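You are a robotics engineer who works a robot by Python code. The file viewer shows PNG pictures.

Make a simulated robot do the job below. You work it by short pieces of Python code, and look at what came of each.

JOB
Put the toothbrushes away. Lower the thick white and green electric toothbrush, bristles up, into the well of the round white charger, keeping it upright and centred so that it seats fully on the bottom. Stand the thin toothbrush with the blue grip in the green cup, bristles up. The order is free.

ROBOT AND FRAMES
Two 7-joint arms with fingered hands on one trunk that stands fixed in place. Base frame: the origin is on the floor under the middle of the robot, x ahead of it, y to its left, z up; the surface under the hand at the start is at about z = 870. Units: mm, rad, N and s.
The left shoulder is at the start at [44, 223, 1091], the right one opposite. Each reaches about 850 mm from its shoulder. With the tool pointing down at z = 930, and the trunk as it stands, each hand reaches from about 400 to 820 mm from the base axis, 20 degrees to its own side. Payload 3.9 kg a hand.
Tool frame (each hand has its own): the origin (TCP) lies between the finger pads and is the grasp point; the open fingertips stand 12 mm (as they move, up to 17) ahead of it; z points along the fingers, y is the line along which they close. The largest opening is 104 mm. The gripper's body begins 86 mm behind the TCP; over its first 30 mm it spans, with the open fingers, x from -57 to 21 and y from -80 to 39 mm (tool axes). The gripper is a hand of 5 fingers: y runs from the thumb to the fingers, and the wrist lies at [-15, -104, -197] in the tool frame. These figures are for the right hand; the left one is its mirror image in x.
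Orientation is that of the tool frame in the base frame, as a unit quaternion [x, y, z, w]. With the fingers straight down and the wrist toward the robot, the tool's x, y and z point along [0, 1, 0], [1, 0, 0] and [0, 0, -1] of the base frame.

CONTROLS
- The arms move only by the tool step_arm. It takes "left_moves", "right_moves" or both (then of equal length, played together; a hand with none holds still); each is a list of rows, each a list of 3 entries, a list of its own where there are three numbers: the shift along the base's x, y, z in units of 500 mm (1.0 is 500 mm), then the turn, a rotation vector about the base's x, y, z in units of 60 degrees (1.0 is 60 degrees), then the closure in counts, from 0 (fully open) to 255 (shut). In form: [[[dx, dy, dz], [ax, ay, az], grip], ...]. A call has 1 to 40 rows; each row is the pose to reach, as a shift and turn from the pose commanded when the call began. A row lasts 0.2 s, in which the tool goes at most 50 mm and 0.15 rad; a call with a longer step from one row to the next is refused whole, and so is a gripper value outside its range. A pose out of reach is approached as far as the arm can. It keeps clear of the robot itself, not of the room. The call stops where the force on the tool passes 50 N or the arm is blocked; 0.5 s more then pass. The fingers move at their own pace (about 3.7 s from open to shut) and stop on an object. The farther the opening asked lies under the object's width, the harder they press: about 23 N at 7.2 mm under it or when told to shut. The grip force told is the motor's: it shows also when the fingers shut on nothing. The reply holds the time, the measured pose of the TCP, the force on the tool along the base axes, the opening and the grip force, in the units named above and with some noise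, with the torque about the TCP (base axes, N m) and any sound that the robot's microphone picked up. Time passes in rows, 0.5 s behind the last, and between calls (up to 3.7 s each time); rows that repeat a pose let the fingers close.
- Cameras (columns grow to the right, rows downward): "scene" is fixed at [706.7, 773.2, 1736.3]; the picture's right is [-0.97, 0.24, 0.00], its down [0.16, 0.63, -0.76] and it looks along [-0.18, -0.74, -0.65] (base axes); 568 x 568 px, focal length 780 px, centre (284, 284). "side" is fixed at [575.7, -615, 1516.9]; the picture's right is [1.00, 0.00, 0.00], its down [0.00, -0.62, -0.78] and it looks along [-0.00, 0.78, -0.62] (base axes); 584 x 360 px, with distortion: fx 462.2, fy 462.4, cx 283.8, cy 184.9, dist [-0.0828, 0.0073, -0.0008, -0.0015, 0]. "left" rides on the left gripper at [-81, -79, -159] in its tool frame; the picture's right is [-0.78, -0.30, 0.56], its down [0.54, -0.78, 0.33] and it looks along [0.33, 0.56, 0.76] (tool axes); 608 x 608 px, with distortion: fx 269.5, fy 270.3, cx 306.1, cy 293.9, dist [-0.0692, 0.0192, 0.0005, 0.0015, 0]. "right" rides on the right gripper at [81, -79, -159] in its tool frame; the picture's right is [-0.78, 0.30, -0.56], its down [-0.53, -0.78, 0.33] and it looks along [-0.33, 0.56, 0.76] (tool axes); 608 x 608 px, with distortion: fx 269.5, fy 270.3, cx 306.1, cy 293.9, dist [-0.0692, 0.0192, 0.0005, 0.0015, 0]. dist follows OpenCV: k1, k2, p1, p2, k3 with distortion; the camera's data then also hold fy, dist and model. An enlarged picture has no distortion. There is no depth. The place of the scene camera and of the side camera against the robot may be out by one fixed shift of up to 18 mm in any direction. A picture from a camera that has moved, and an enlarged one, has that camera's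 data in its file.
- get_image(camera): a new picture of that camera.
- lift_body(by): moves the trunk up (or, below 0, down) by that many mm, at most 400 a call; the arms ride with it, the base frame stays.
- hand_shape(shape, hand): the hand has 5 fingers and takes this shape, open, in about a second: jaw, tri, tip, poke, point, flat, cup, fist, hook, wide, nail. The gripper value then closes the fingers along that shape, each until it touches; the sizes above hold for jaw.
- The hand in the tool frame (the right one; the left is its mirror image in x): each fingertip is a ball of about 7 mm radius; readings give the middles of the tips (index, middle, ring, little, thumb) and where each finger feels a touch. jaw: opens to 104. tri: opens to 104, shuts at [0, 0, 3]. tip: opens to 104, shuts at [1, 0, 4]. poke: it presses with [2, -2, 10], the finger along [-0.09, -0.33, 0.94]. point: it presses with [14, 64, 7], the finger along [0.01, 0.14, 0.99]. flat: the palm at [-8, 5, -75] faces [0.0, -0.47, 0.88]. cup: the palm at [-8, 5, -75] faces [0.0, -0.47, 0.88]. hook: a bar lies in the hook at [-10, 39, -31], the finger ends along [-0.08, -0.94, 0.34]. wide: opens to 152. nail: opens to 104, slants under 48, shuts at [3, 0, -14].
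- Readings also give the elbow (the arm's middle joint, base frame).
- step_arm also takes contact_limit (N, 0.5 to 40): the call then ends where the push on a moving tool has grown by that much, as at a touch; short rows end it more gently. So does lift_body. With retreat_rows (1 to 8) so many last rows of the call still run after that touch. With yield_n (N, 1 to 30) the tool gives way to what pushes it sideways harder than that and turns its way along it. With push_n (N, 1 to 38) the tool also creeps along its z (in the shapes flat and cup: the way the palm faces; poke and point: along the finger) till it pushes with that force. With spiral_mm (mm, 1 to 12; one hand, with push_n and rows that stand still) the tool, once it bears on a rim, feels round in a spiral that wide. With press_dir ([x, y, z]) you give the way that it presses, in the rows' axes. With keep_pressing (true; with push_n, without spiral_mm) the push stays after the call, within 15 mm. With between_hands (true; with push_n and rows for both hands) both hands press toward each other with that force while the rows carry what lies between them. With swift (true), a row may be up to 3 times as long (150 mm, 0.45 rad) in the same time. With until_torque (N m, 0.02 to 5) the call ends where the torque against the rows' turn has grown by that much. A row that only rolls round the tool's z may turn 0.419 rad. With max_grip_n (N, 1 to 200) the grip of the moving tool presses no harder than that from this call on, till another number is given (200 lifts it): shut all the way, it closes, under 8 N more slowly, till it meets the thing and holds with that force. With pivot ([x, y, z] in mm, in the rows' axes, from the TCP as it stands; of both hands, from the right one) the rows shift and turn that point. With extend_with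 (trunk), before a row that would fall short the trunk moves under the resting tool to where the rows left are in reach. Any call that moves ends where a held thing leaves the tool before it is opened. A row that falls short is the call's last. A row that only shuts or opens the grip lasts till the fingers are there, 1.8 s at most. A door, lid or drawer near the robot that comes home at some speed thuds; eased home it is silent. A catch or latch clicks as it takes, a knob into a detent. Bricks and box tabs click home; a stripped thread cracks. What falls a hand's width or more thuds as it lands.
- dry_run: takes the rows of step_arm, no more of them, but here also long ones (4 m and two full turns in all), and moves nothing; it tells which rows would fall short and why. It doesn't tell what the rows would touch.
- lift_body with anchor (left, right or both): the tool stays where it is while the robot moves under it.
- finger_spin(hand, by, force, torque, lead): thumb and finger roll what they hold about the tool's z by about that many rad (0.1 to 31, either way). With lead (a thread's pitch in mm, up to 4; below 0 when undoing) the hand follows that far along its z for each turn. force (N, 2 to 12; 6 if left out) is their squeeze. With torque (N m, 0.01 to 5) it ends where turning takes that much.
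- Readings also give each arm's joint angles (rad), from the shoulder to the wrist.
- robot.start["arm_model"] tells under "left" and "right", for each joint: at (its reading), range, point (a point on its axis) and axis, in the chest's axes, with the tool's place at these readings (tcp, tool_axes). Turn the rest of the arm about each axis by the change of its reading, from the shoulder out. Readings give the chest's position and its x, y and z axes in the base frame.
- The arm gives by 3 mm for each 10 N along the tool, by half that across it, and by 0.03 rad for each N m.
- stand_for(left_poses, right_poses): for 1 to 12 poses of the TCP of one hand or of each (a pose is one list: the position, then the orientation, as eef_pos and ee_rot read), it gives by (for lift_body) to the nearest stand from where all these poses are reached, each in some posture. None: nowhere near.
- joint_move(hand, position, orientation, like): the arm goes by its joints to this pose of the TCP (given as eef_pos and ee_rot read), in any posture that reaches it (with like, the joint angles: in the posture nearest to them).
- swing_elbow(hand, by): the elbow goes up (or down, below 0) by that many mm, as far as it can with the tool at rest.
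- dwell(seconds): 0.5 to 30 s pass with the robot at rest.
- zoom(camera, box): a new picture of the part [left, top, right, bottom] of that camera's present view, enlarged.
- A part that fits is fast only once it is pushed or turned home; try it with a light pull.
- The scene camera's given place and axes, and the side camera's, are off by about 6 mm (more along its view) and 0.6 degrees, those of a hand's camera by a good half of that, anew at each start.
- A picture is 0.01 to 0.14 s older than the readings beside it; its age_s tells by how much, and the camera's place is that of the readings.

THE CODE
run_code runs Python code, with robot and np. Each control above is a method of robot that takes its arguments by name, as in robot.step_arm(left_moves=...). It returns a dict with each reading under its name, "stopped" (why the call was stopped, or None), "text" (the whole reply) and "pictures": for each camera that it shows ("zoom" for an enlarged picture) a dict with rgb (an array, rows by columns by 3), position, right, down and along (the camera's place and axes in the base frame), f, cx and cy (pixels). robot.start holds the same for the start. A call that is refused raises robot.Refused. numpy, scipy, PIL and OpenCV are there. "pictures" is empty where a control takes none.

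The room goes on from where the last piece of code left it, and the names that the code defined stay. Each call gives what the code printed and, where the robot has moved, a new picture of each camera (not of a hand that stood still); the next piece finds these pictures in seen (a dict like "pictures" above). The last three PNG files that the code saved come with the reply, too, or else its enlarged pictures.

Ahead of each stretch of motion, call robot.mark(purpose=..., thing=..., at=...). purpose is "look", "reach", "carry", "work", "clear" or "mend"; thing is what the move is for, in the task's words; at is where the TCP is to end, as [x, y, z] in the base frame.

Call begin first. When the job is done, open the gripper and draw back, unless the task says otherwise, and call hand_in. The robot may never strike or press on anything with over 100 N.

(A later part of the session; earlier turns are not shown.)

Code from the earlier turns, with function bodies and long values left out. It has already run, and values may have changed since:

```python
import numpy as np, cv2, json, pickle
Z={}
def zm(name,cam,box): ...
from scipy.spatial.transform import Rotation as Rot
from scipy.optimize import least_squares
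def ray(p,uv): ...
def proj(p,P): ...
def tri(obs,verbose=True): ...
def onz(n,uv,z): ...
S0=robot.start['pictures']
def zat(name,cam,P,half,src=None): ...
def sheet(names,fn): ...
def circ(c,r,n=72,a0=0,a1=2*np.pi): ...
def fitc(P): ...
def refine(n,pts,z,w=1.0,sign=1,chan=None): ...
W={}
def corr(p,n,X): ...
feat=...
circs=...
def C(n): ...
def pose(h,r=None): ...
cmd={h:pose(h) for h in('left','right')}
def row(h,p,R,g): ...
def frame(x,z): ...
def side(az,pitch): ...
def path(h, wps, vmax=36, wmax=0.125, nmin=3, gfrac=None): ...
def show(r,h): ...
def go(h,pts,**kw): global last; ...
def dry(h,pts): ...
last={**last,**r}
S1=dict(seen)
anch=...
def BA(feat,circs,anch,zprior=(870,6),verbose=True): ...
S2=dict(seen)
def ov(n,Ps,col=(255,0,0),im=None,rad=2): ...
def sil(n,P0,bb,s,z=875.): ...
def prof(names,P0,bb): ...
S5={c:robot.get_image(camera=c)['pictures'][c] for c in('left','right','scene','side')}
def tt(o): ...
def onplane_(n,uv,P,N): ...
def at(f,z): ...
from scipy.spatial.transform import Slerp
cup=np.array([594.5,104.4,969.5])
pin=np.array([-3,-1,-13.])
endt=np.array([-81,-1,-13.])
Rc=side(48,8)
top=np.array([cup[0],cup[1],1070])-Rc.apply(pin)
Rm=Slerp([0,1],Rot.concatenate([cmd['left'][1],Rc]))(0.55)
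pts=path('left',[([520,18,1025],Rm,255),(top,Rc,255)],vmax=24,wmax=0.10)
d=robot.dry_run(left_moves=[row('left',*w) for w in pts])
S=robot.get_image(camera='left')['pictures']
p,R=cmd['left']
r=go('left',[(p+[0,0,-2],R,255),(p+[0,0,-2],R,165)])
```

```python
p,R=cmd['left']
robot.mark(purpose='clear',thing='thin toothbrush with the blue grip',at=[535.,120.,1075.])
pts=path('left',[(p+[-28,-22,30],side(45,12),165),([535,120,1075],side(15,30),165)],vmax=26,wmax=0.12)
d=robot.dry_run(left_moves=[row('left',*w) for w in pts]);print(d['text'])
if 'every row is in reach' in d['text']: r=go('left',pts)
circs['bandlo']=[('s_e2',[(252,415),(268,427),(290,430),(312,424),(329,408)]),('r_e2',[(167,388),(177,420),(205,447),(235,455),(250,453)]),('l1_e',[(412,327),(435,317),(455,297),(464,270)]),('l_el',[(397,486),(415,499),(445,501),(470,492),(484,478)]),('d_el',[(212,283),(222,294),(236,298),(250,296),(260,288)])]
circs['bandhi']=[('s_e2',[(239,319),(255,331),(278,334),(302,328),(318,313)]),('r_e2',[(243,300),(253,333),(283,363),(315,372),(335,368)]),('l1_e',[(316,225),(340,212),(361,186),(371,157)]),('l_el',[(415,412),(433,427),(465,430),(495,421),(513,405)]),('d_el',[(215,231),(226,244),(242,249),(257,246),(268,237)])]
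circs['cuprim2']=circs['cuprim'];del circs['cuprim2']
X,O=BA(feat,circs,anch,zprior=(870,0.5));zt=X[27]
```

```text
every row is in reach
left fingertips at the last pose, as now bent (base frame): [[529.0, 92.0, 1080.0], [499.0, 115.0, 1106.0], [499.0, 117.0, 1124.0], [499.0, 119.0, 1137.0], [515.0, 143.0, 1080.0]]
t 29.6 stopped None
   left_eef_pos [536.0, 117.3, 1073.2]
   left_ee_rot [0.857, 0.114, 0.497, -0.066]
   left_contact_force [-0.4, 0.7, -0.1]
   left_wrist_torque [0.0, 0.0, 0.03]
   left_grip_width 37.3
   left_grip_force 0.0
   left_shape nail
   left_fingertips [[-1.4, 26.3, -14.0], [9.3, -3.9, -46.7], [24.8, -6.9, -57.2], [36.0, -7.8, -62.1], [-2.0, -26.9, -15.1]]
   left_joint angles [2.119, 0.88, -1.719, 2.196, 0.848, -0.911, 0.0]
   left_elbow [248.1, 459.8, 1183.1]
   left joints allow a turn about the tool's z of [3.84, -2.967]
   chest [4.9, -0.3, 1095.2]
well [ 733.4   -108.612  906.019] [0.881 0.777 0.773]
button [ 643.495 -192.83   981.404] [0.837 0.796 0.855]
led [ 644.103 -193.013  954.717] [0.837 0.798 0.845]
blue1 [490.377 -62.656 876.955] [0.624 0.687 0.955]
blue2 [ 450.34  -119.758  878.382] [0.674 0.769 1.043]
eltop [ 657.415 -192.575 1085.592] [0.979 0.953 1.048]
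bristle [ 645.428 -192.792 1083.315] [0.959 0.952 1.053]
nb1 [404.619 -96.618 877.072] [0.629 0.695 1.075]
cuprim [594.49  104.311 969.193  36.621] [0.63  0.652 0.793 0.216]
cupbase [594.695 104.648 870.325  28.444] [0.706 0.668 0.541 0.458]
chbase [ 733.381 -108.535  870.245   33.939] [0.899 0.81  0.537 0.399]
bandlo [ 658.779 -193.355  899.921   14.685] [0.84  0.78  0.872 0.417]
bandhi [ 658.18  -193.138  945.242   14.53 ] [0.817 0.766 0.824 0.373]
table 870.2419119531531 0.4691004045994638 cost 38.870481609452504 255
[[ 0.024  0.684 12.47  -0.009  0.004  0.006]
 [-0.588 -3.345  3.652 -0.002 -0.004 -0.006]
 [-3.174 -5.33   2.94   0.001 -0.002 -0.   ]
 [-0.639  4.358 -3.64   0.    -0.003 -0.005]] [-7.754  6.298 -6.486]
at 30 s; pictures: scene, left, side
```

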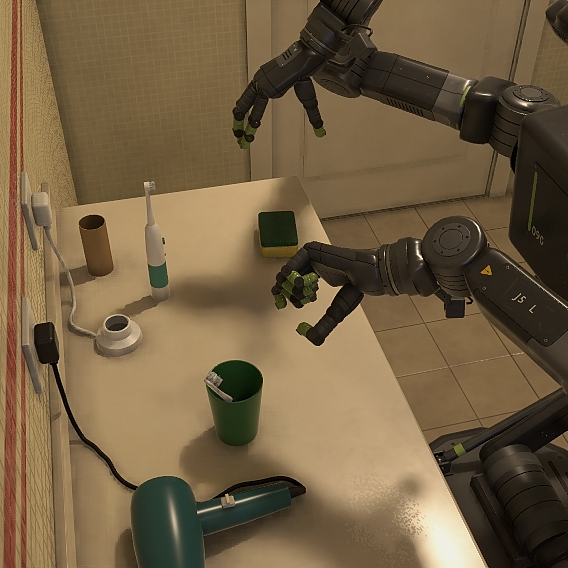

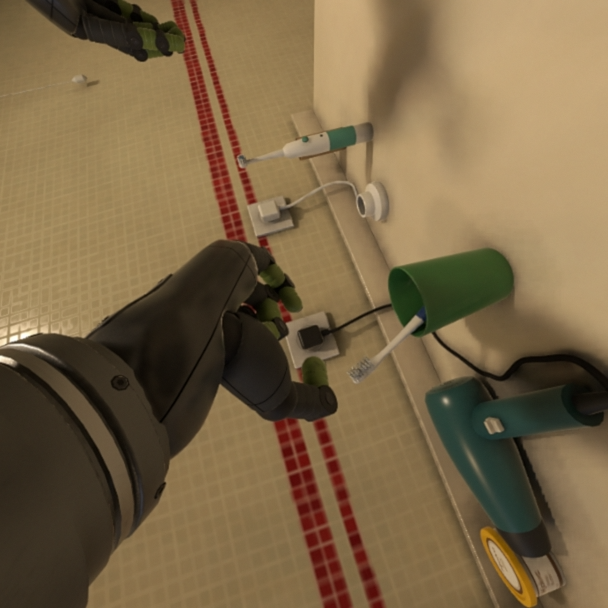

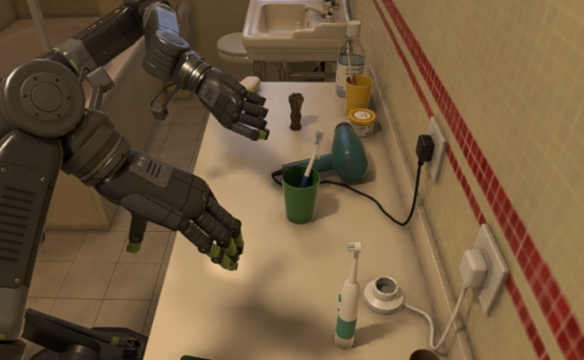

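```python
EB=np.array([658.4,-193.2]);WC=O['well'].copy()
def axfit(obs,c):
    def f(x): return [np.linalg.norm(onz(C(n),u,x[0])[:2]-c)-x[1] for n,us in obs for u in us]
    s=least_squares(f,[890,17]);return s.x,np.abs(s.fun).max()
print('wall bottom',axfit([('s_ch',[(205,285),(240,253),(285,243),(320,248),(340,259)]),('d_ch',[(228,153),(250,143),(275,140),(310,150),(338,177)]),('r_ch',[(262,262),(300,265),(340,285),(372,330)]),('l_ch',[(215,310),(260,265),(320,248),(375,263)])],WC[:2]))
print('collar foot',axfit([('s_ch',[(190,343),(225,364),(270,368),(330,352),(370,315)]),('d_ch',[(210,205),(240,237),(285,246),(325,237),(348,215)]),('l_ch',[(215,378),(260,396),(320,389),(380,355)])],WC[:2]))
print('rim outer',axfit([('s_ch',[(169,255),(275,177),(365,237),(255,311)]),('d_ch',[(213,145),(278,95),(358,160),(290,208)]),('l_ch',[(186,295),(325,192),(402,250),(260,352)])],WC[:2]))
print('base',axfit([('s_e2',[(262,474),(280,486),(300,488),(320,483),(333,468)]),('r_e2',[(130,455),(145,480),(170,496),(195,498)]),('l1_e',[(470,379),(495,364),(509,340)])],EB))
print('roll top',tri([(C('s_el'),(62,149)),(C('r_el'),(560,340))]))
Z['r0']=S0['right'];Z['s0']=S1['scene'];Z['l2']=S2['left'];Z['d0']=S0['side']
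print('sponge',tri([(C('r0'),(236,365)),(C('s0'),(259,247)),(C('l2'),(372,117))]),tri([(C('r0'),(207,402)),(C('s0'),(298,245)),(C('l2'),(430,138))]),onz(C('s0'),(258,212),903),onz(C('s0'),(294,210),903))
print('backsplash',onz(C('r_ch'),(400,195),870),onz(C('l_ch'),(150,130),870))
print('plug',tri([(C('r0'),(342,148)),(C('d0'),(473,268)),(C('s0'),(42,208))]))
AM=robot.start['arm_model']
def FK(h,q,chest=None):
    m=AM[h];Rr=np.eye(3);t=np.zeros(3);pts=[]
    for i in range(7):
        a=np.array(m['axis'][i]);c=np.array(m['point'][i]);pts.append(Rr@c+t)
        Ri=Rot.from_rotvec(a*(q[i]-m['at'][i])).as_matrix()
        t=Rr@(c-Ri@c)+t;Rr=Rr@Ri
    A=np.array(last['chest axes']).T;o=np.array(last['chest position'] if chest is None else chest)
    return o+A@(Rr@np.array(m['tcp'])+t),Rot.from_matrix(A@Rr@np.array(m['tool_axes']).T),[o+A@p for p in pts]
print(FK('left',last['left_joint angles'])[0],last['left_eef_pos'])
def IK(h,p,R,q0,ez):
    lo,hi=np.array(AM[h]['range']).T
    def f(q):
        a,B,pts=FK(h,q);return np.r_[a-p,(B*R.inv()).as_rotvec()*300,(pts[3][2]-ez)*0.02]
    s=least_squares(f,np.clip(q0,lo+1e-3,hi-1e-3),bounds=(lo,hi));return s.x,np.linalg.norm(s.fun[:6]),FK(h,s.x)[2]
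for az in (5,15,25):
  for P in ([658,-193,965],[733,-109,985]):
    for ez in (1000,1100,1200):
        q,e,pp=IK('right',np.array(P),side(az,10),last['right_joint angles'],ez);print(az,P,q,round(e,1),pp[3].round(),pp[5].round())
```

```text
wall bottom (array([889.433,  17.433]), np.float64(1.5455286125376588))
collar foot (array([889.698,  21.265]), np.float64(1.029433636656968))
rim outer (array([905.84 ,  20.343]), np.float64(0.6239685855170158))
base (array([871.092,  13.885]), np.float64(1.0443883037094501))
[ 748.217 -287.911  967.063] [0.5, 0.5]
roll top [ 748.217 -287.911  967.063]
[ 480.38  -251.212  893.5  ] [2.1, 1.7, 2.0]
[ 417.443 -235.574  895.628] [1.1, 0.5, 0.9]
sponge [ 480.38  -251.212  893.5  ] [ 417.443 -235.574  895.628] [ 463.942 -336.511  903.   ] [ 400.3   -326.401  903.   ]
backsplash [ 811.286 -105.185  870.   ] [ 816.881 -123.088  870.   ]
[ 809.272 -207.73  1061.482] [1.2, 0.3, 1.0]
plug [ 809.272 -207.73  1061.482]
[ 533.438  119.59  1075.921] [536.0, 117.3, 1073.2]
5 [658, -193, 965] [ 1.821  0.461 -2.093  1.729 -2.862  1.699  0.398] 0.1 [ 342. -353. 1121.] [ 453. -106.  984.]
5 [658, -193, 965] [ 1.821  0.461 -2.093  1.729 -2.862  1.699  0.398] 0.0 [ 342. -353. 1122.] [ 453. -106.  984.]
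5 [658, -193, 965] [ 2.083  0.243 -2.493  1.729 -2.565  1.551  0.72 ] 0.0 [ 345. -290. 1200.] [ 453. -106.  984.]
5 [733, -109, 985] [ 1.715  0.183 -1.909  1.264 -2.862  1.576  0.206] 0.0 [ 368. -264. 1094.] [ 528.  -22. 1004.]
5 [733, -109, 985] [ 1.737  0.175 -1.946  1.264 -2.831  1.569  0.23 ] 0.0 [ 368. -261. 1100.] [ 528.  -22. 1004.]
5 [733, -109, 985] [ 2.051 -0.083 -2.566  1.264 -2.294  1.326  0.599] 0.0 [ 353. -184. 1191.] [ 528.  -22. 1004.]
15 [658, -193, 965] [ 2.005  0.46  -2.359  1.814 -2.862  1.484  0.567] 0.1 [ 332. -355. 1171.] [ 441. -143.  984.]
15 [658, -193, 965] [ 2.005  0.459 -2.359  1.815 -2.862  1.484  0.567] 0.0 [ 332. -355. 1171.] [ 441. -143.  984.]
15 [658, -193, 965] [ 2.097  0.361 -2.507  1.815 -2.778  1.439  0.7  ] 0.0 [ 334. -327. 1200.] [ 441. -143.  984.]
15 [733, -109, 985] [ 1.802  0.272 -2.033  1.398 -2.862  1.407  0.28 ] 0.0 [ 362. -293. 1119.] [ 516.  -59. 1004.]
15 [733, -109, 985] [ 1.802  0.272 -2.033  1.398 -2.862  1.407  0.281] 0.0 [ 362. -293. 1119.] [ 516.  -59. 1004.]
15 [733, -109, 985] [ 2.076  0.035 -2.541  1.398 -2.511  1.234  0.64 ] 0.0 [ 352. -223. 1200.] [ 516.  -59. 1004.]
25 [658, -193, 965] [ 2.162  0.398 -2.566  1.853 -2.862  1.283  0.71 ] 17.9 [ 323. -339. 1216.] [ 438. -166.  996.]
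25 [658, -193, 965] [ 2.162  0.398 -2.566  1.853 -2.862  1.283  0.71 ] 17.9 [ 323. -340. 1216.] [ 438. -166.  996.]
25 [658, -193, 965] [ 2.162  0.398 -2.566  1.853 -2.862  1.283  0.71 ] 17.9 [ 323. -340. 1216.] [ 438. -166.  997.]
25 [733, -109, 985] [ 1.947  0.298 -2.263  1.482 -2.862  1.191  0.448] 0.1 [ 353. -304. 1160.] [ 510.  -97. 1004.]
25 [733, -109, 985] [ 1.948  0.298 -2.264  1.482 -2.862  1.191  0.449] 0.0 [ 353. -304. 1161.] [ 510.  -97. 1004.]
25 [733, -109, 985] [ 2.078  0.162 -2.513  1.482 -2.74   1.123  0.655] 0.0 [ 349. -264. 1200.] [ 510.  -97. 1004.]
at 30 s; pictures: none, as the robot has not moved
```

```python
Re=side(7,12);hdir=np.array([np.cos(np.radians(7)),np.sin(np.radians(7)),0])
GE=np.array([EB[0],EB[1],955.])-Re.apply([0,0,2.5])
pre=GE-55*hdir+[0,0,6]
pts=path('right',[(pre,Re,70)],vmax=26,wmax=0.135)
for p,R,g in pts[::2]:print(p.round(),'idx',(p+R.apply([6,66,10])).round(),'wrist',(p+R.apply([-15,-104,-197])).round(),'cam',(p+R.apply([81,-79,-159])).round())
ext=[(GE,Re,70),(GE+[0,0,50],Re,70),(GE+[75,85,50],Re,70),(GE+[75,85,12],Re,70),(GE+[-10,75,30],Re,70)]
d=robot.dry_run(right_moves=[row('right',*w) for w in pts+ext]);print(d['text'])
if 'every row is in reach' in d['text']:
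    robot.mark(purpose='reach',thing='white and green electric toothbrush',at=[float(v) for v in GE])
    r=robot.hand_shape(shape='tri',hand='right');last={**last,**r}
    r=go('right',pts);print(pre)
```

```text
[ 453. -229. 1114.] idx [ 519. -224. 1106.] wrist [ 344. -246. 1309.] cam [ 372. -150. 1273.]
[ 470. -226. 1097.] idx [ 536. -229. 1096.] wrist [ 338. -250. 1276.] cam [ 382. -155. 1256.]
[ 490. -222. 1076.] idx [ 555. -236. 1082.] wrist [ 332. -247. 1232.] cam [ 392. -159. 1233.]
[ 510. -218. 1055.] idx [ 571. -244. 1066.] wrist [ 330. -237. 1186.] cam [ 402. -162. 1208.]
[ 530. -214. 1034.] idx [ 584. -251. 1048.] wrist [ 333. -220. 1139.] cam [ 412. -161. 1180.]
[ 551. -210. 1014.] idx [ 596. -257. 1028.] wrist [ 342. -197. 1092.] cam [ 422. -158. 1151.]
[ 571. -206.  993.] idx [ 606. -262. 1005.] wrist [ 358. -169. 1047.] cam [ 433. -153. 1120.]
[ 591. -202.  972.] idx [ 616. -264.  979.] wrist [ 380. -137. 1006.] cam [ 447. -144. 1089.]
[ 601. -200.  962.] idx [ 620. -264.  965.] wrist [ 394. -121.  988.] cam [ 454. -139. 1074.]
every row is in reach
right fingertips at the last pose, as now bent (base frame): [[655.0, -175.0, 992.0], [653.0, -176.0, 975.0], [645.0, -177.0, 959.0], [623.0, -177.0, 949.0], [638.0, -59.0, 987.0]]
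t 35.2 stopped None
   right_eef_pos [598.0, -199.8, 962.1]
   right_ee_rot [0.775, 0.049, 0.629, -0.038]
   right_contact_force [-0.4, 0.3, 0.0]
   right_wrist_torque [0.01, 0.0, -0.02]
   right_grip_width 75.6
   right_grip_force 0.2
   right_shape tri
   right_fingertips [[8.9, 44.3, 4.1], [-9.1, 45.4, 4.2], [-25.8, -6.8, -55.2], [-37.4, -8.1, -62.4], [0.2, -44.7, 3.2]]
   right_joint angles [1.871, 0.553, -2.135, 2.004, -2.862, 1.82, 0.435]
   right_elbow [330.3, -380.6, 1134.2]
   right joints allow a turn about the tool's z of [5.236, -0.349]
   chest [6.7, 0.5, 1095.8]
[ 601.383 -200.201  961.52 ]
at 35 s; pictures: scene, right, side
```

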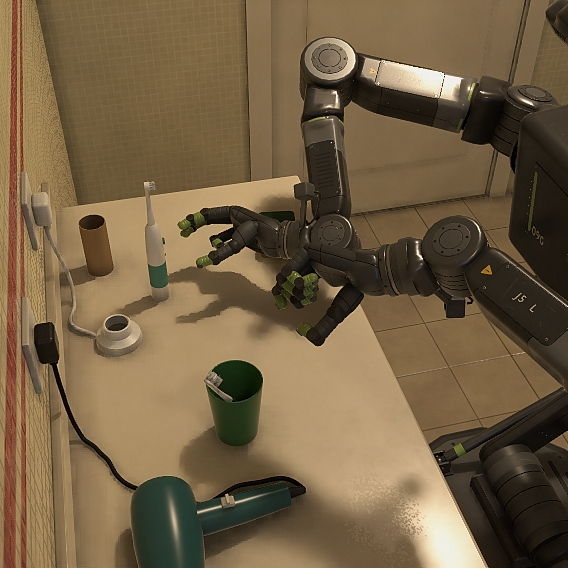

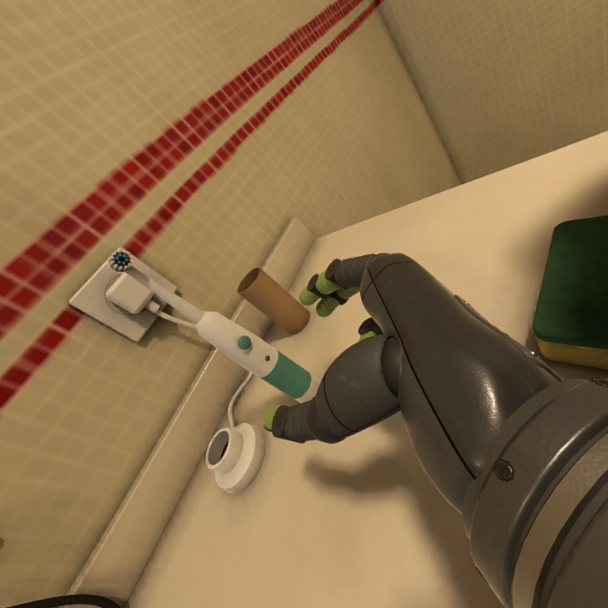

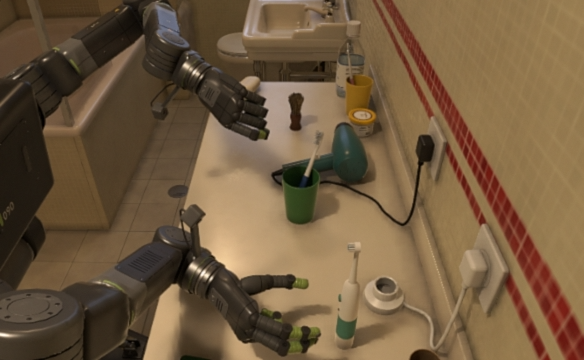

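```python
S9=dict(seen);S9['left']=robot.get_image(camera='left')['pictures']['left']
p,R=pose('right');ft=p+R.apply(last['right_fingertips'])
mid=np.array([640,-195,950.])
zat('r9','right',mid,120,S9);zat('l9','left',mid+[20,20,0],60,S9);zat('s9','scene',mid+[8,-8,15],55,S9);zat('d9','side',mid+[8,-8,15],45,S9)
Ps=[ft[0],ft[1],ft[4],O['button'],O['led'],O['bristle']]+list(circ(WC,17,12))+list(circ([*EB,945.2],14.6,12))
sheet([ov('r9',Ps,rad=1),ov('l9',Ps,rad=1)],'a.png');sheet([ov('s9',Ps,rad=1),ov('d9',Ps,rad=1)],'b.png')
for n in('r9','l9','s9','d9'):print(n,proj(C(n),np.array(Ps[:5])).round().tolist())
```

```text
r9 [[395.0, 156.0], [437.0, 182.0], [324.0, 450.0], [241.0, 273.0], [299.0, 312.0]]
l9 [[186.0, 19.0], [240.0, -9.0], [310.0, 169.0], [203.0, 245.0], [283.0, 226.0]]
s9 [[333.0, 111.0], [348.0, 152.0], [426.0, 300.0], [241.0, 196.0], [248.0, 265.0]]
d9 [[218.0, 277.0], [206.0, 310.0], [171.0, 92.0], [307.0, 140.0], [303.0, 185.0]]
at 35 s; pictures: a.png, b.png
```

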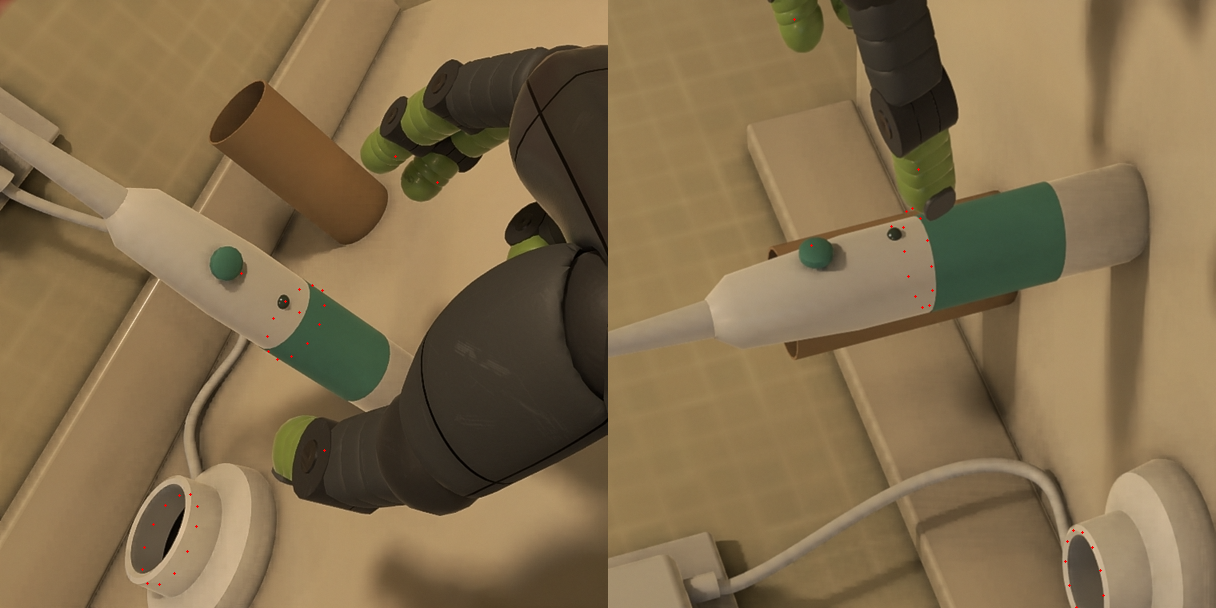

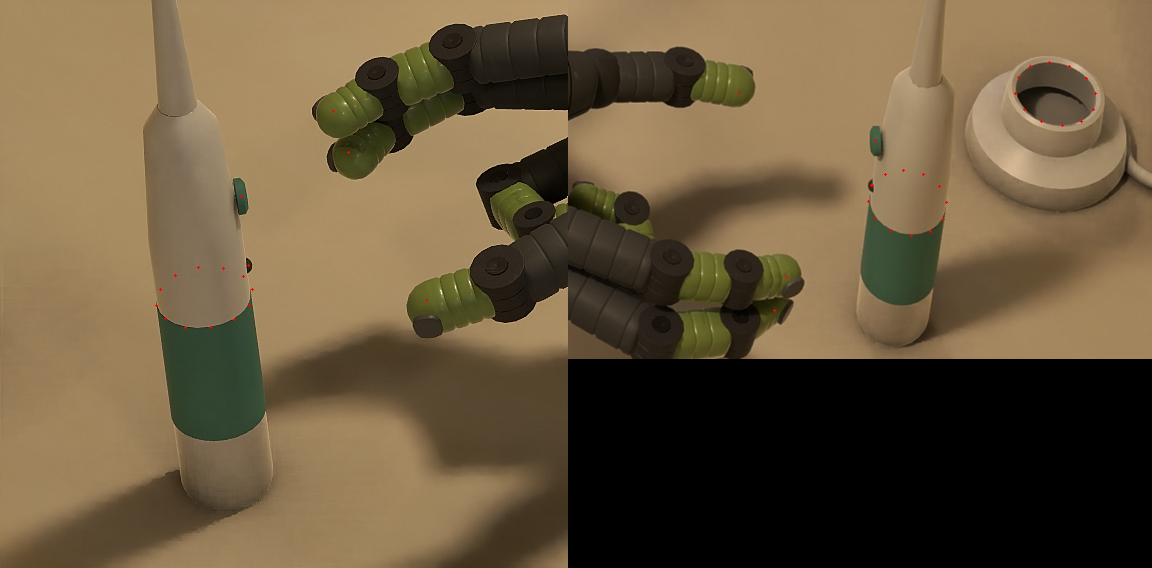

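```python
def pnp(n,obs,circ_obs=(),st=3.,sr=0.006):
    p=Z[n];Rm=np.stack([p['right'],p['down'],p['along']],1)
    def mk(x):
        q=dict(p);q['position']=p['position']+x[:3];q['right'],q['down'],q['along']=(Rot.from_rotvec(x[3:]).as_matrix()@Rm).T;return q
    def f(x):
        q=mk(x);r=[x[:3]/st,x[3:]/sr]
        for P,uv in obs:
            o,d=ray(q,uv);r.append(np.cross(P-o,d)/0.4)
        return np.concatenate(r)
    s=least_squares(f,np.zeros(6),x_scale='jac');print(n,s.x,s.cost);return mk(s.x)
W['r9']=refine('r9',[(175,484),(185,505),(170,548),(140,576),(132,555),(148,510)],906,w=1.5)
Z['r9f']=S9['right']
o,d=ray(S9['right'],(121,261));uvb=proj(Z['r9'],o+200*d)[0]
qr=pnp('r9',[(O['button'],(226,263.5)),(O['led'],(283.5,301.5)),(WC,W['r9'][1]),(O['bristle'],uvb),(np.array([748.2,-287.9,967.1]),(238,113))])
ql=pnp('l9',[(O['button'],(207.5,252)),(O['led'],(286.5,234)),(WC,(478,577))])
for i,obs in [(0,[(C('s9'),(338,116)),(C('d9'),(212,272)),(qr,(378,155)),(ql,(195,33))]),(1,[(C('s9'),(354,158)),(qr,(419,183))]),(4,[(C('s9'),(430,308)),(C('d9'),(166,85)),(ql,(322,191))])]:
    P=tri(obs);print('   off',P-ft[i],R.inv().apply(P-ft[i]))
```

```text
r9 [ 734.858 -105.487   16.831] 0.06 [157.358 526.473]
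r9 [-2.352 -3.95   0.463  0.002 -0.001  0.002] 4.788719654496854
l9 [-6.311  4.458  4.701  0.001 -0.005  0.001] 6.75010948893146
[ 608.104 -240.387  969.475] [0.4, 0.7, 0.5, 1.1]
   off [-1.175  2.628 -0.611] [-0.764 -2.755 -0.698]
[ 604.563 -241.462  952.007] [0.1, 0.1]
   off [-1.277  3.138 -0.447] [-0.61  -3.274 -0.77 ]
[ 594.925 -150.652  961.085] [0.7, 1.4, 1.3]
   off [-0.692  4.401 -0.429] [-0.437 -4.454 -0.054]
at 35 s; pictures: none, as the robot has not moved
```

```python
offR=np.array([-1,3.5,-0.5])
GE=np.array([EB[0],EB[1],954.])-Re.apply([0,0,3.3])-offR
p0=cmd['right'][0];tg=GE+[1.2,0,0]
r=go('right',[(p0+(tg-p0)*f,Re,g) for f,g in [(.1,80),(.3,95),(.52,110),(.72,122),(.88,134),(.97,144),(1,150)]]);print(GE)
S10={c:robot.get_image(camera=c)['pictures'][c] for c in('left','right','scene','side')}
mid=np.array([655,-195,950.])
zat('r10','right',mid,120,S10);zat('s10','scene',mid+[8,-8,15],55,S10);zat('d10','side',mid+[8,-8,15],45,S10)
sheet(['s10','d10'],'a.png');sheet(['r10'],'b.png')
```

```text
(cmd reset to measured)
t 37.2 stopped None
   right_eef_pos [654.2, -195.0, 957.1]
   right_ee_rot [0.775, 0.049, 0.629, -0.038]
   right_contact_force [0.8, -0.3, -0.1]
   right_wrist_torque [0.01, -0.02, 0.03]
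   right_grip_width 43.0
   right_grip_force 0.0
   right_shape tri
   right_fingertips [[8.8, 27.0, 3.8], [-8.9, 27.7, 3.5], [-25.8, -6.8, -55.2], [-37.4, -8.1, -62.4], [-0.1, -28.2, 2.5]]
   right_joint angles [1.857, 0.48, -2.143, 1.777, -2.841, 1.662, 0.41]
   right_elbow [339.3, -357.9, 1130.9]
   right joints allow a turn about the tool's z of [5.061, -0.349]
   chest [6.7, 0.6, 1096.3]
[ 656.196 -197.093  955.186]
at 37 s; pictures: scene, right, side, a.png, b.png
```

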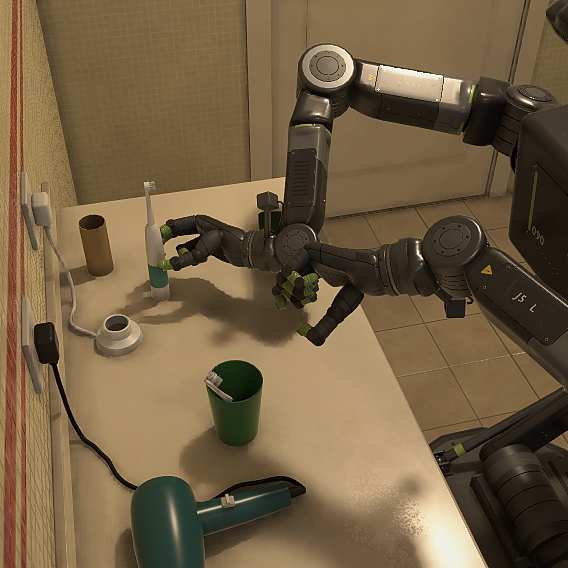

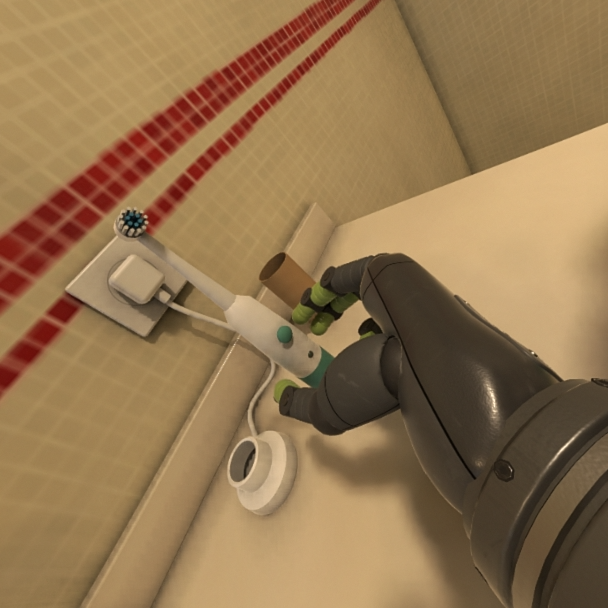

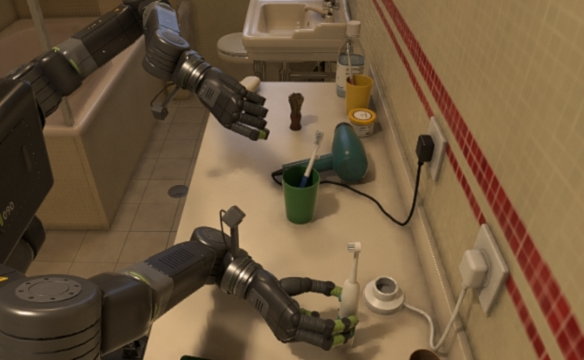

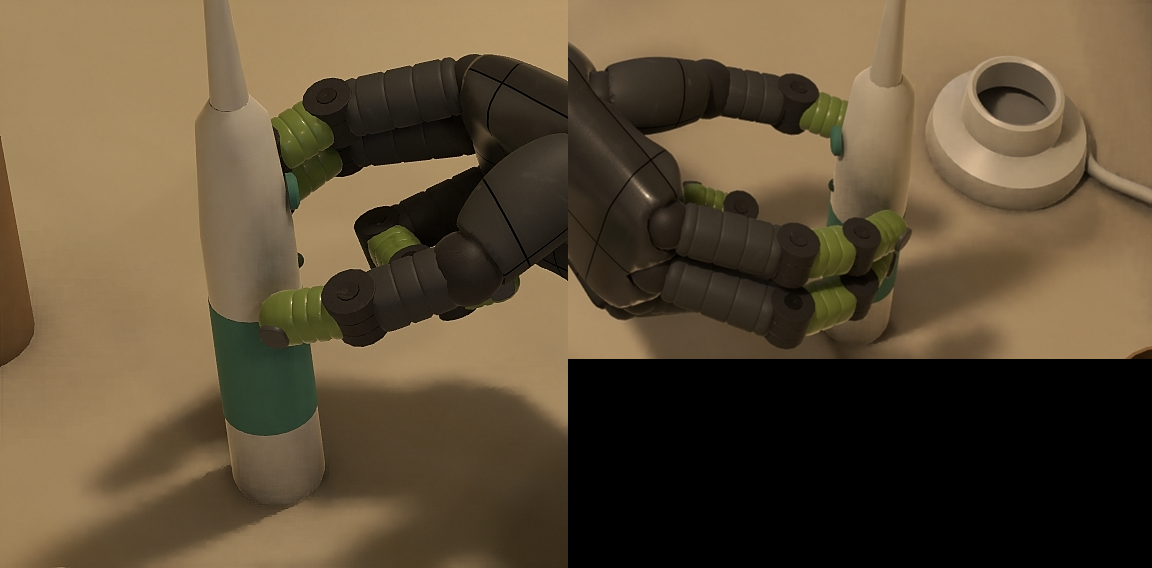

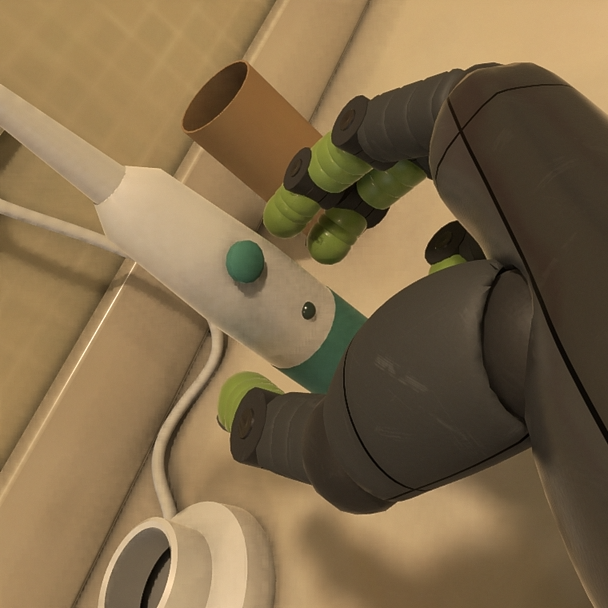

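```python
o,d=ray(seen['right'],(132.5,221));uvb=proj(Z['r10'],o+200*d)[0]
o,d=ray(seen['right'],(242,461));uvw=proj(Z['r10'],o+300*d)[0]
qr=pnp('r10',[(O['button'],(244.5,261)),(O['led'],(309,311)),(WC,uvw),(np.array([748.2,-287.9,967.1]),(215.5,97))])
for i,obs in [(0,[(C('d10'),(319,228)),(qr,(282,218))]),(4,[(C('s10'),(281,315)),(qr,(246,398))])]:
    P=tri(obs);print('   rel axis',Re.inv().apply(P-[*EB,P[2]]))
print(tri([(C('s9'),(377,73)),(C('d9'),(176,264))]),tri([(C('s9'),(497,265)),(C('d9'),(115,60))]))
print(tri([(qr,(297,168)),(C('d10'),(293,231))]),tri([(C('s10'),(348,290)),(C('d10'),(228,86))]))
```

```text
r10 [-0.523 -4.402 -0.784 -0.002 -0.001 -0.001] 1.2878519204313386
[ 661.244 -218.418  964.541] [0.1, 0.1]
   rel axis [-0.052 25.377 -0.245]
[ 653.028 -166.26   956.277] [0.4, 0.4]
   rel axis [ -0.426 -27.394  -2.004]
[ 594.397 -244.957  980.634] [0.0, 0.0]
[ 574.034 -150.388  974.318] [0.4, 0.4]
[ 594.397 -244.957  980.634] [ 574.034 -150.388  974.318]
[ 649.779 -227.84   975.439] [0.3, 0.3]
[ 632.756 -157.885  968.821] [0.5, 0.5]
[ 649.779 -227.84   975.439] [ 632.756 -157.885  968.821]
at 37 s; pictures: none, as the robot has not moved
```

```python
p,R=cmd['right'];tg=p+2.6*hdir+[0,-0.6,-1.5]
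r=go('right',[(tg,R,160),(tg,R,172),(tg,R,255),(tg,R,255)],max_grip_n=14)
S11={c:robot.get_image(camera=c)['pictures'][c] for c in('left','right','scene','side')}
mid=np.array([658,-193,975.])
zat('r11','right',mid,150,S11);zat('s11','scene',mid+[8,-8,15],68,S11);zat('d11','side',mid+[8,-8,15],58,S11);zat('l11','left',mid,75,S11)
Ps=[O['button'],O['led'],O['bristle']]+list(circ([*EB,945.2],14.6,12))+list(circ([*EB,900],14.6,12))+list(circ([*EB,871],13.9,12))
sheet([ov('s11',Ps,rad=1),ov('d11',Ps,rad=1)],'a.png');sheet(['r11','l11'],'b.png')
```

```text
t 39.3 stopped None
   left_mean force [-0.02, -0.02, -0.02]
   right_eef_pos [657.5, -194.6, 954.1]
   right_ee_rot [0.775, 0.048, 0.629, -0.038]
   right_contact_force [0.0, 0.0, 0.1]
   right_mean force [-0.11, 0.04, 0.09]
   right_wrist_torque [0.01, 0.02, -0.02]
   right_grip_width 24.4
   right_grip_force 13.5
   right_shape tri
   right_fingertips [[9.3, 18.5, 4.4], [-7.8, 19.8, 3.4], [-25.6, -6.7, -61.2], [-35.8, -7.6, -66.7], [0.2, -18.2, 3.1]]
   right_touch [[9.2, 14.4, 3.0], [-7.4, 15.2, 2.3], None, None, [0.7, -13.3, 3.3]]
   right_joint angles [1.852, 0.475, -2.143, 1.761, -2.845, 1.653, 0.412]
   right_elbow [340.1, -361.0, 1128.9]
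   right joints allow a turn about the tool's z of [5.061, -0.349]
   chest [6.8, 0.6, 1096.3]
at 39 s; pictures: scene, right, side, a.png, b.png
```

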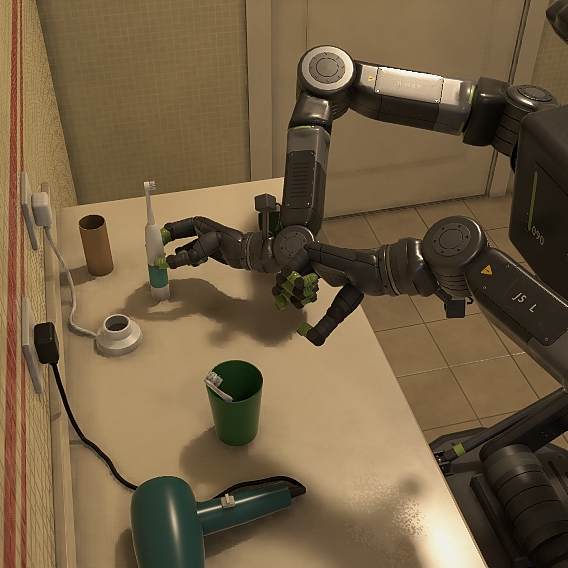

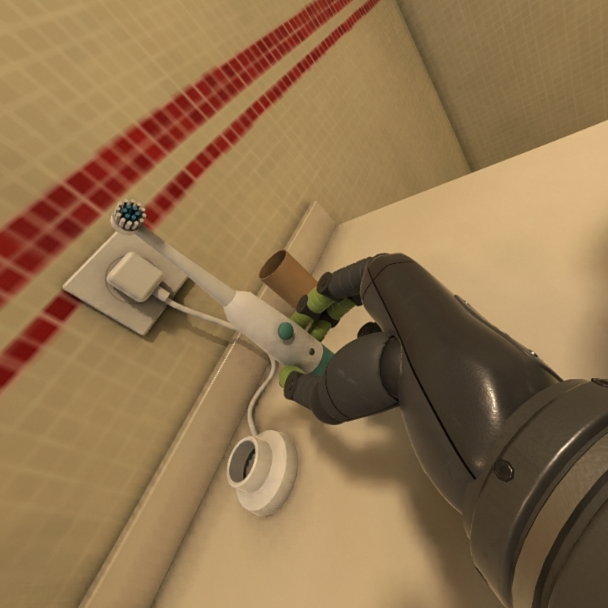

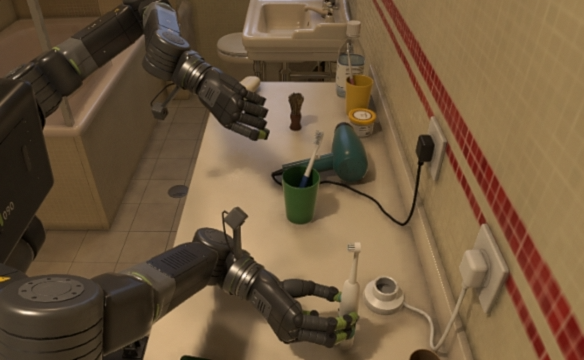

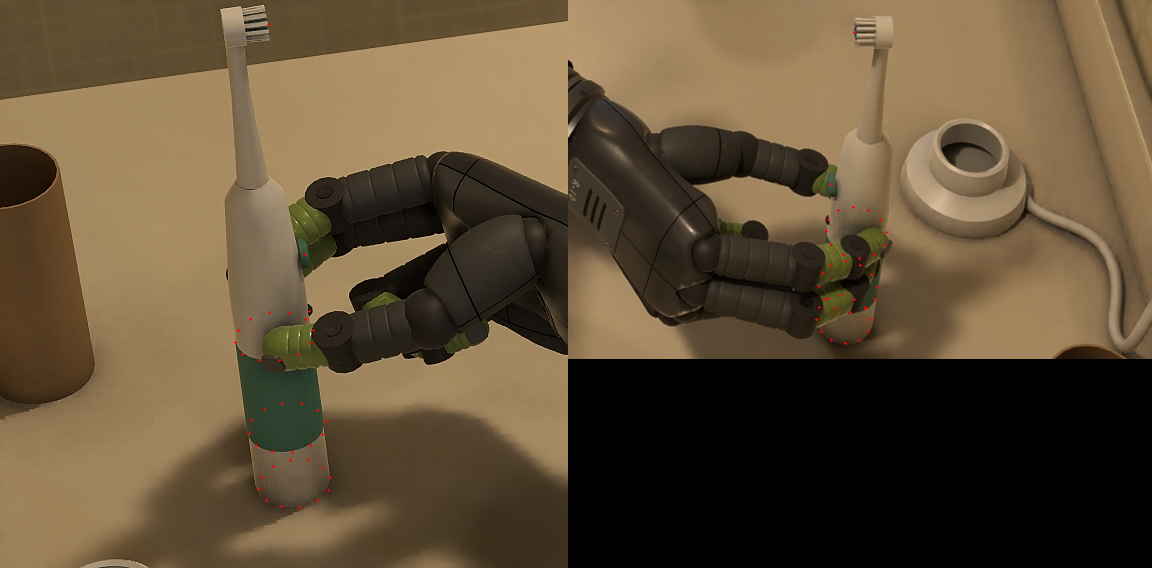

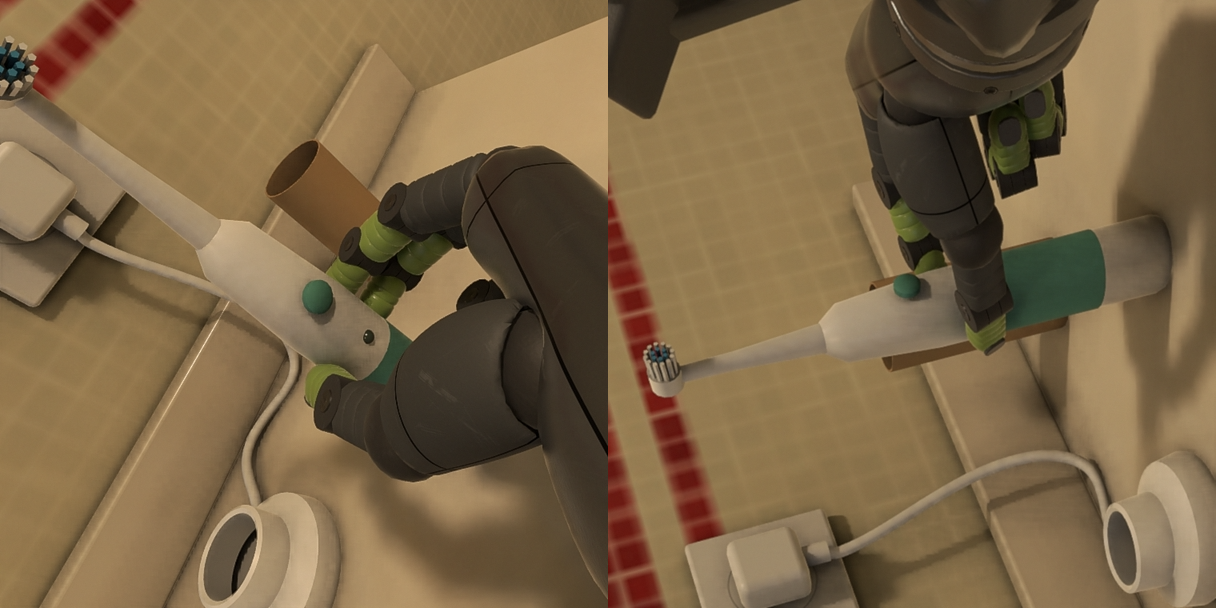

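```python
p,R=cmd['right'];pG=p.copy();dxy=np.r_[WC[:2]-EB,0]
robot.mark(purpose='carry',thing='white and green electric toothbrush',at=[float(v) for v in p+dxy+[0,0,17]])
pts=[(p+dxy*f+[0,0,z],R,255) for f,z in [(0,6),(0.03,18),(0.12,33),(0.27,46),(0.45,53),(0.63,55),(0.79,54),(0.91,51),(0.98,47),(1,44)]]
r=go('right',pts)
def look(tag,mid):
    S={c:robot.get_image(camera=c)['pictures'][c] for c in('left','right','scene','side')}
    zat('r'+tag,'right',mid,160,S);zat('s'+tag,'scene',mid+[8,-8,15],82,S);zat('d'+tag,'side',mid+[8,-8,15],66,S);zat('l'+tag,'left',mid,80,S)
    w=WC+[0,0,15]
    zat('s'+tag+'b','scene',w+[8,-8,15],47,S);zat('d'+tag+'b','side',w+[8,-8,15],30,S);zat('l'+tag+'b','left',w,40,S)
    return S
S12=look('12',np.array([733,-109,1005.]))
Ps=list(circ(WC,17,12))+list(circ([*WC[:2],944],14.6,12))+list(circ([*WC[:2],915],13.9,12))+[O[k]+dxy+[0,0,44] for k in('button','led','bristle')]
sheet([ov('s12',Ps,rad=1),ov('d12',Ps,rad=1)],'a.png');sheet([ov('s12b',Ps,rad=1),ov('d12b',Ps,rad=1)],'b.png');sheet(['l12','l12b'],'c.png')
```

```text
t 42.2 stopped None
   right_eef_pos [731.8, -111.1, 1000.7]
   right_ee_rot [0.775, 0.046, 0.629, -0.041]
   right_contact_force [0.3, 0.1, -1.1]
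   right_wrist_torque [-0.02, -0.02, -0.03]
   right_grip_width 24.1
   right_grip_force 14.0
   right_shape tri
   right_fingertips [[9.3, 18.5, 4.4], [-8.5, 19.4, 3.0], [-24.8, -4.5, -66.3], [-37.0, -5.3, -70.3], [0.2, -18.2, 3.1]]
   right_touch [[8.5, 15.4, 3.1], [-8.7, 15.0, 2.7], None, None, [-0.3, -13.1, 2.3]]
   right_joint angles [1.843, 0.197, -2.025, 1.337, -2.717, 1.525, 0.244]
   right_elbow [365.1, -270.6, 1135.7]
   right joints allow a turn about the tool's z of [4.887, -0.698]
   chest [7.4, 1.4, 1096.0]
at 42 s; pictures: scene, right, side, a.png, b.png, c.png
```

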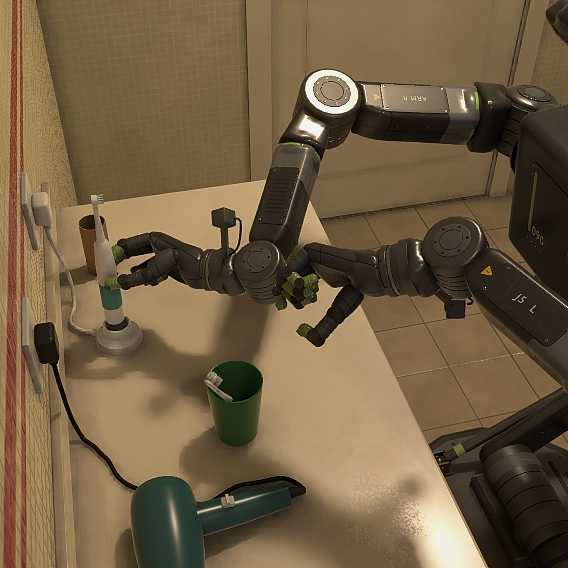

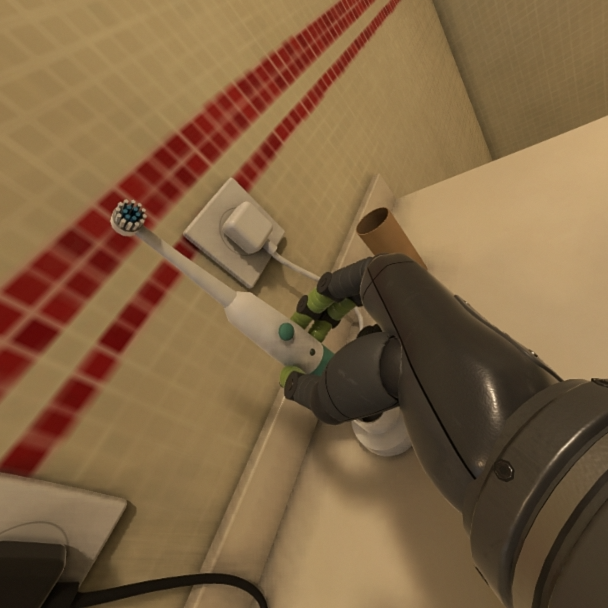

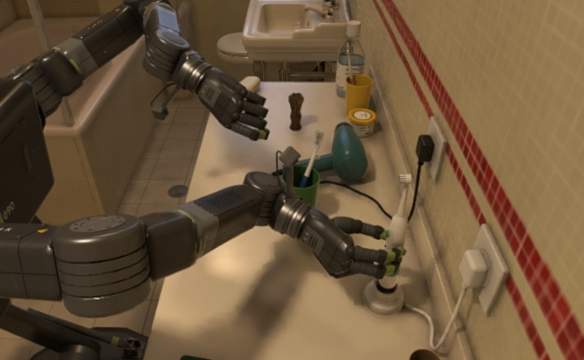

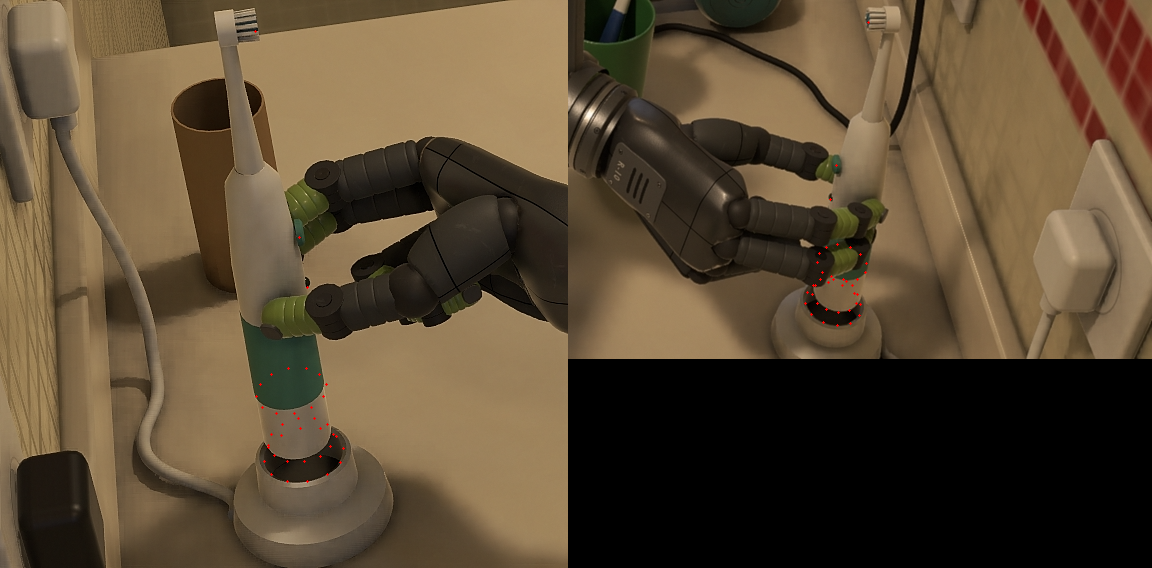

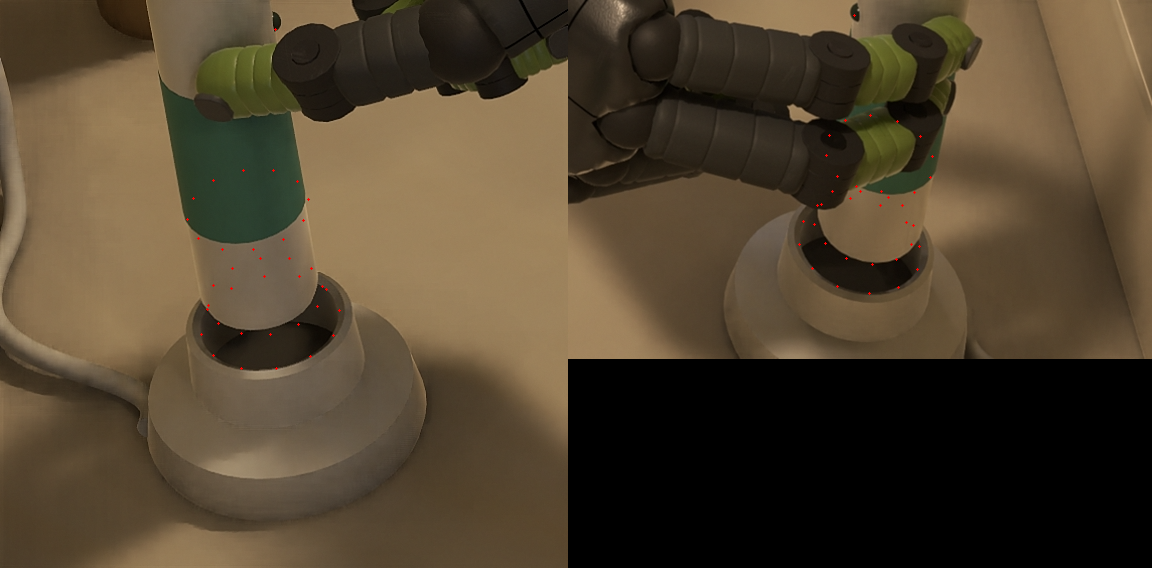

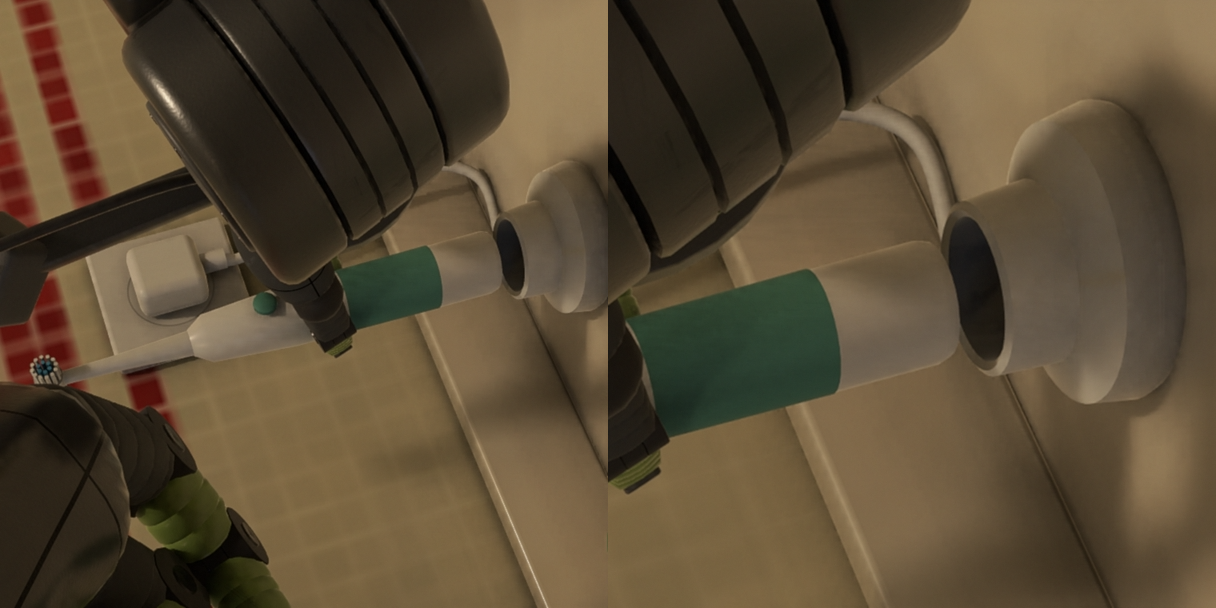

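```python
xw,uvw=refine('l12b',[(357,218),(380,245),(396,320),(385,361),(358,335),(347,250)],906,w=1.2)
ql=pnp('l12b',[(WC,uvw)],st=6)
obs=[(C('s12b'),[(187,223),(205,238),(235,243),(270,238),(295,222),(305,203)]),(C('d12b'),[(300,190),(322,194),(345,191),(360,183)]),(ql,[(203,269),(220,295),(231,340),(231,385)])]
def f(x): return [np.linalg.norm(onz(q,u,x[2])[:2]-x[:2])-14.6 for q,us in obs for u in us]
s=least_squares(f,[*WC[:2],945],loss='soft_l1',f_scale=0.3);print(s.x,s.x[:2]-WC[:2],s.fun.round(1))
for q,us in [(ql,[(203,269),(231,392)]),(ql,[(310,241),(335,361)]),(C('s12b'),[(198,290),(316,270)]),(C('d12b'),[(249,218),(354,236)])]:
    o=[]
    for u in us:
        a,d=ray(q,u);n=np.cross([0,0,1],d);n/=np.linalg.norm(n);o.append((a-WC)@n)
    print(np.round(o,1),'centre',round(np.mean(o),1),'along',n)
print('bristle',tri([(C('s12'),(257,25)),(C('d12'),(298,18))])-O['bristle']-dxy)
```

```text
l12b [ 727.687 -104.235   16.223] 0.19 [368.355 289.61 ]
l12b [ 0.367 -0.749  1.889 -0.001 -0.001 -0.   ] 0.07429236526999417
[ 733.57  -109.523  945.116] [ 0.17  -0.911] [ 0.3 -0.1 -0.6 -0.1 -0.1 -0.3 -1.2 -1.  -0.4  0.2  0.3  1.   0.1 -0.2]
[-14.5  13.8] centre -0.4 along [ 0.526  0.85  -0.   ]
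[-14.1  13.6] centre -0.3 along [ 0.527  0.85  -0.   ]
[ 15.5 -13.3] centre 1.1 along [ 1.     0.027 -0.   ]
[ 12.9 -16.1] centre -1.6 along [-0.938  0.347  0.   ]
[ 719.179 -108.107 1129.775] [0.2, 0.2]
bristle [-1.249  0.098 46.461]
at 42 s; pictures: none, as the robot has not moved
```

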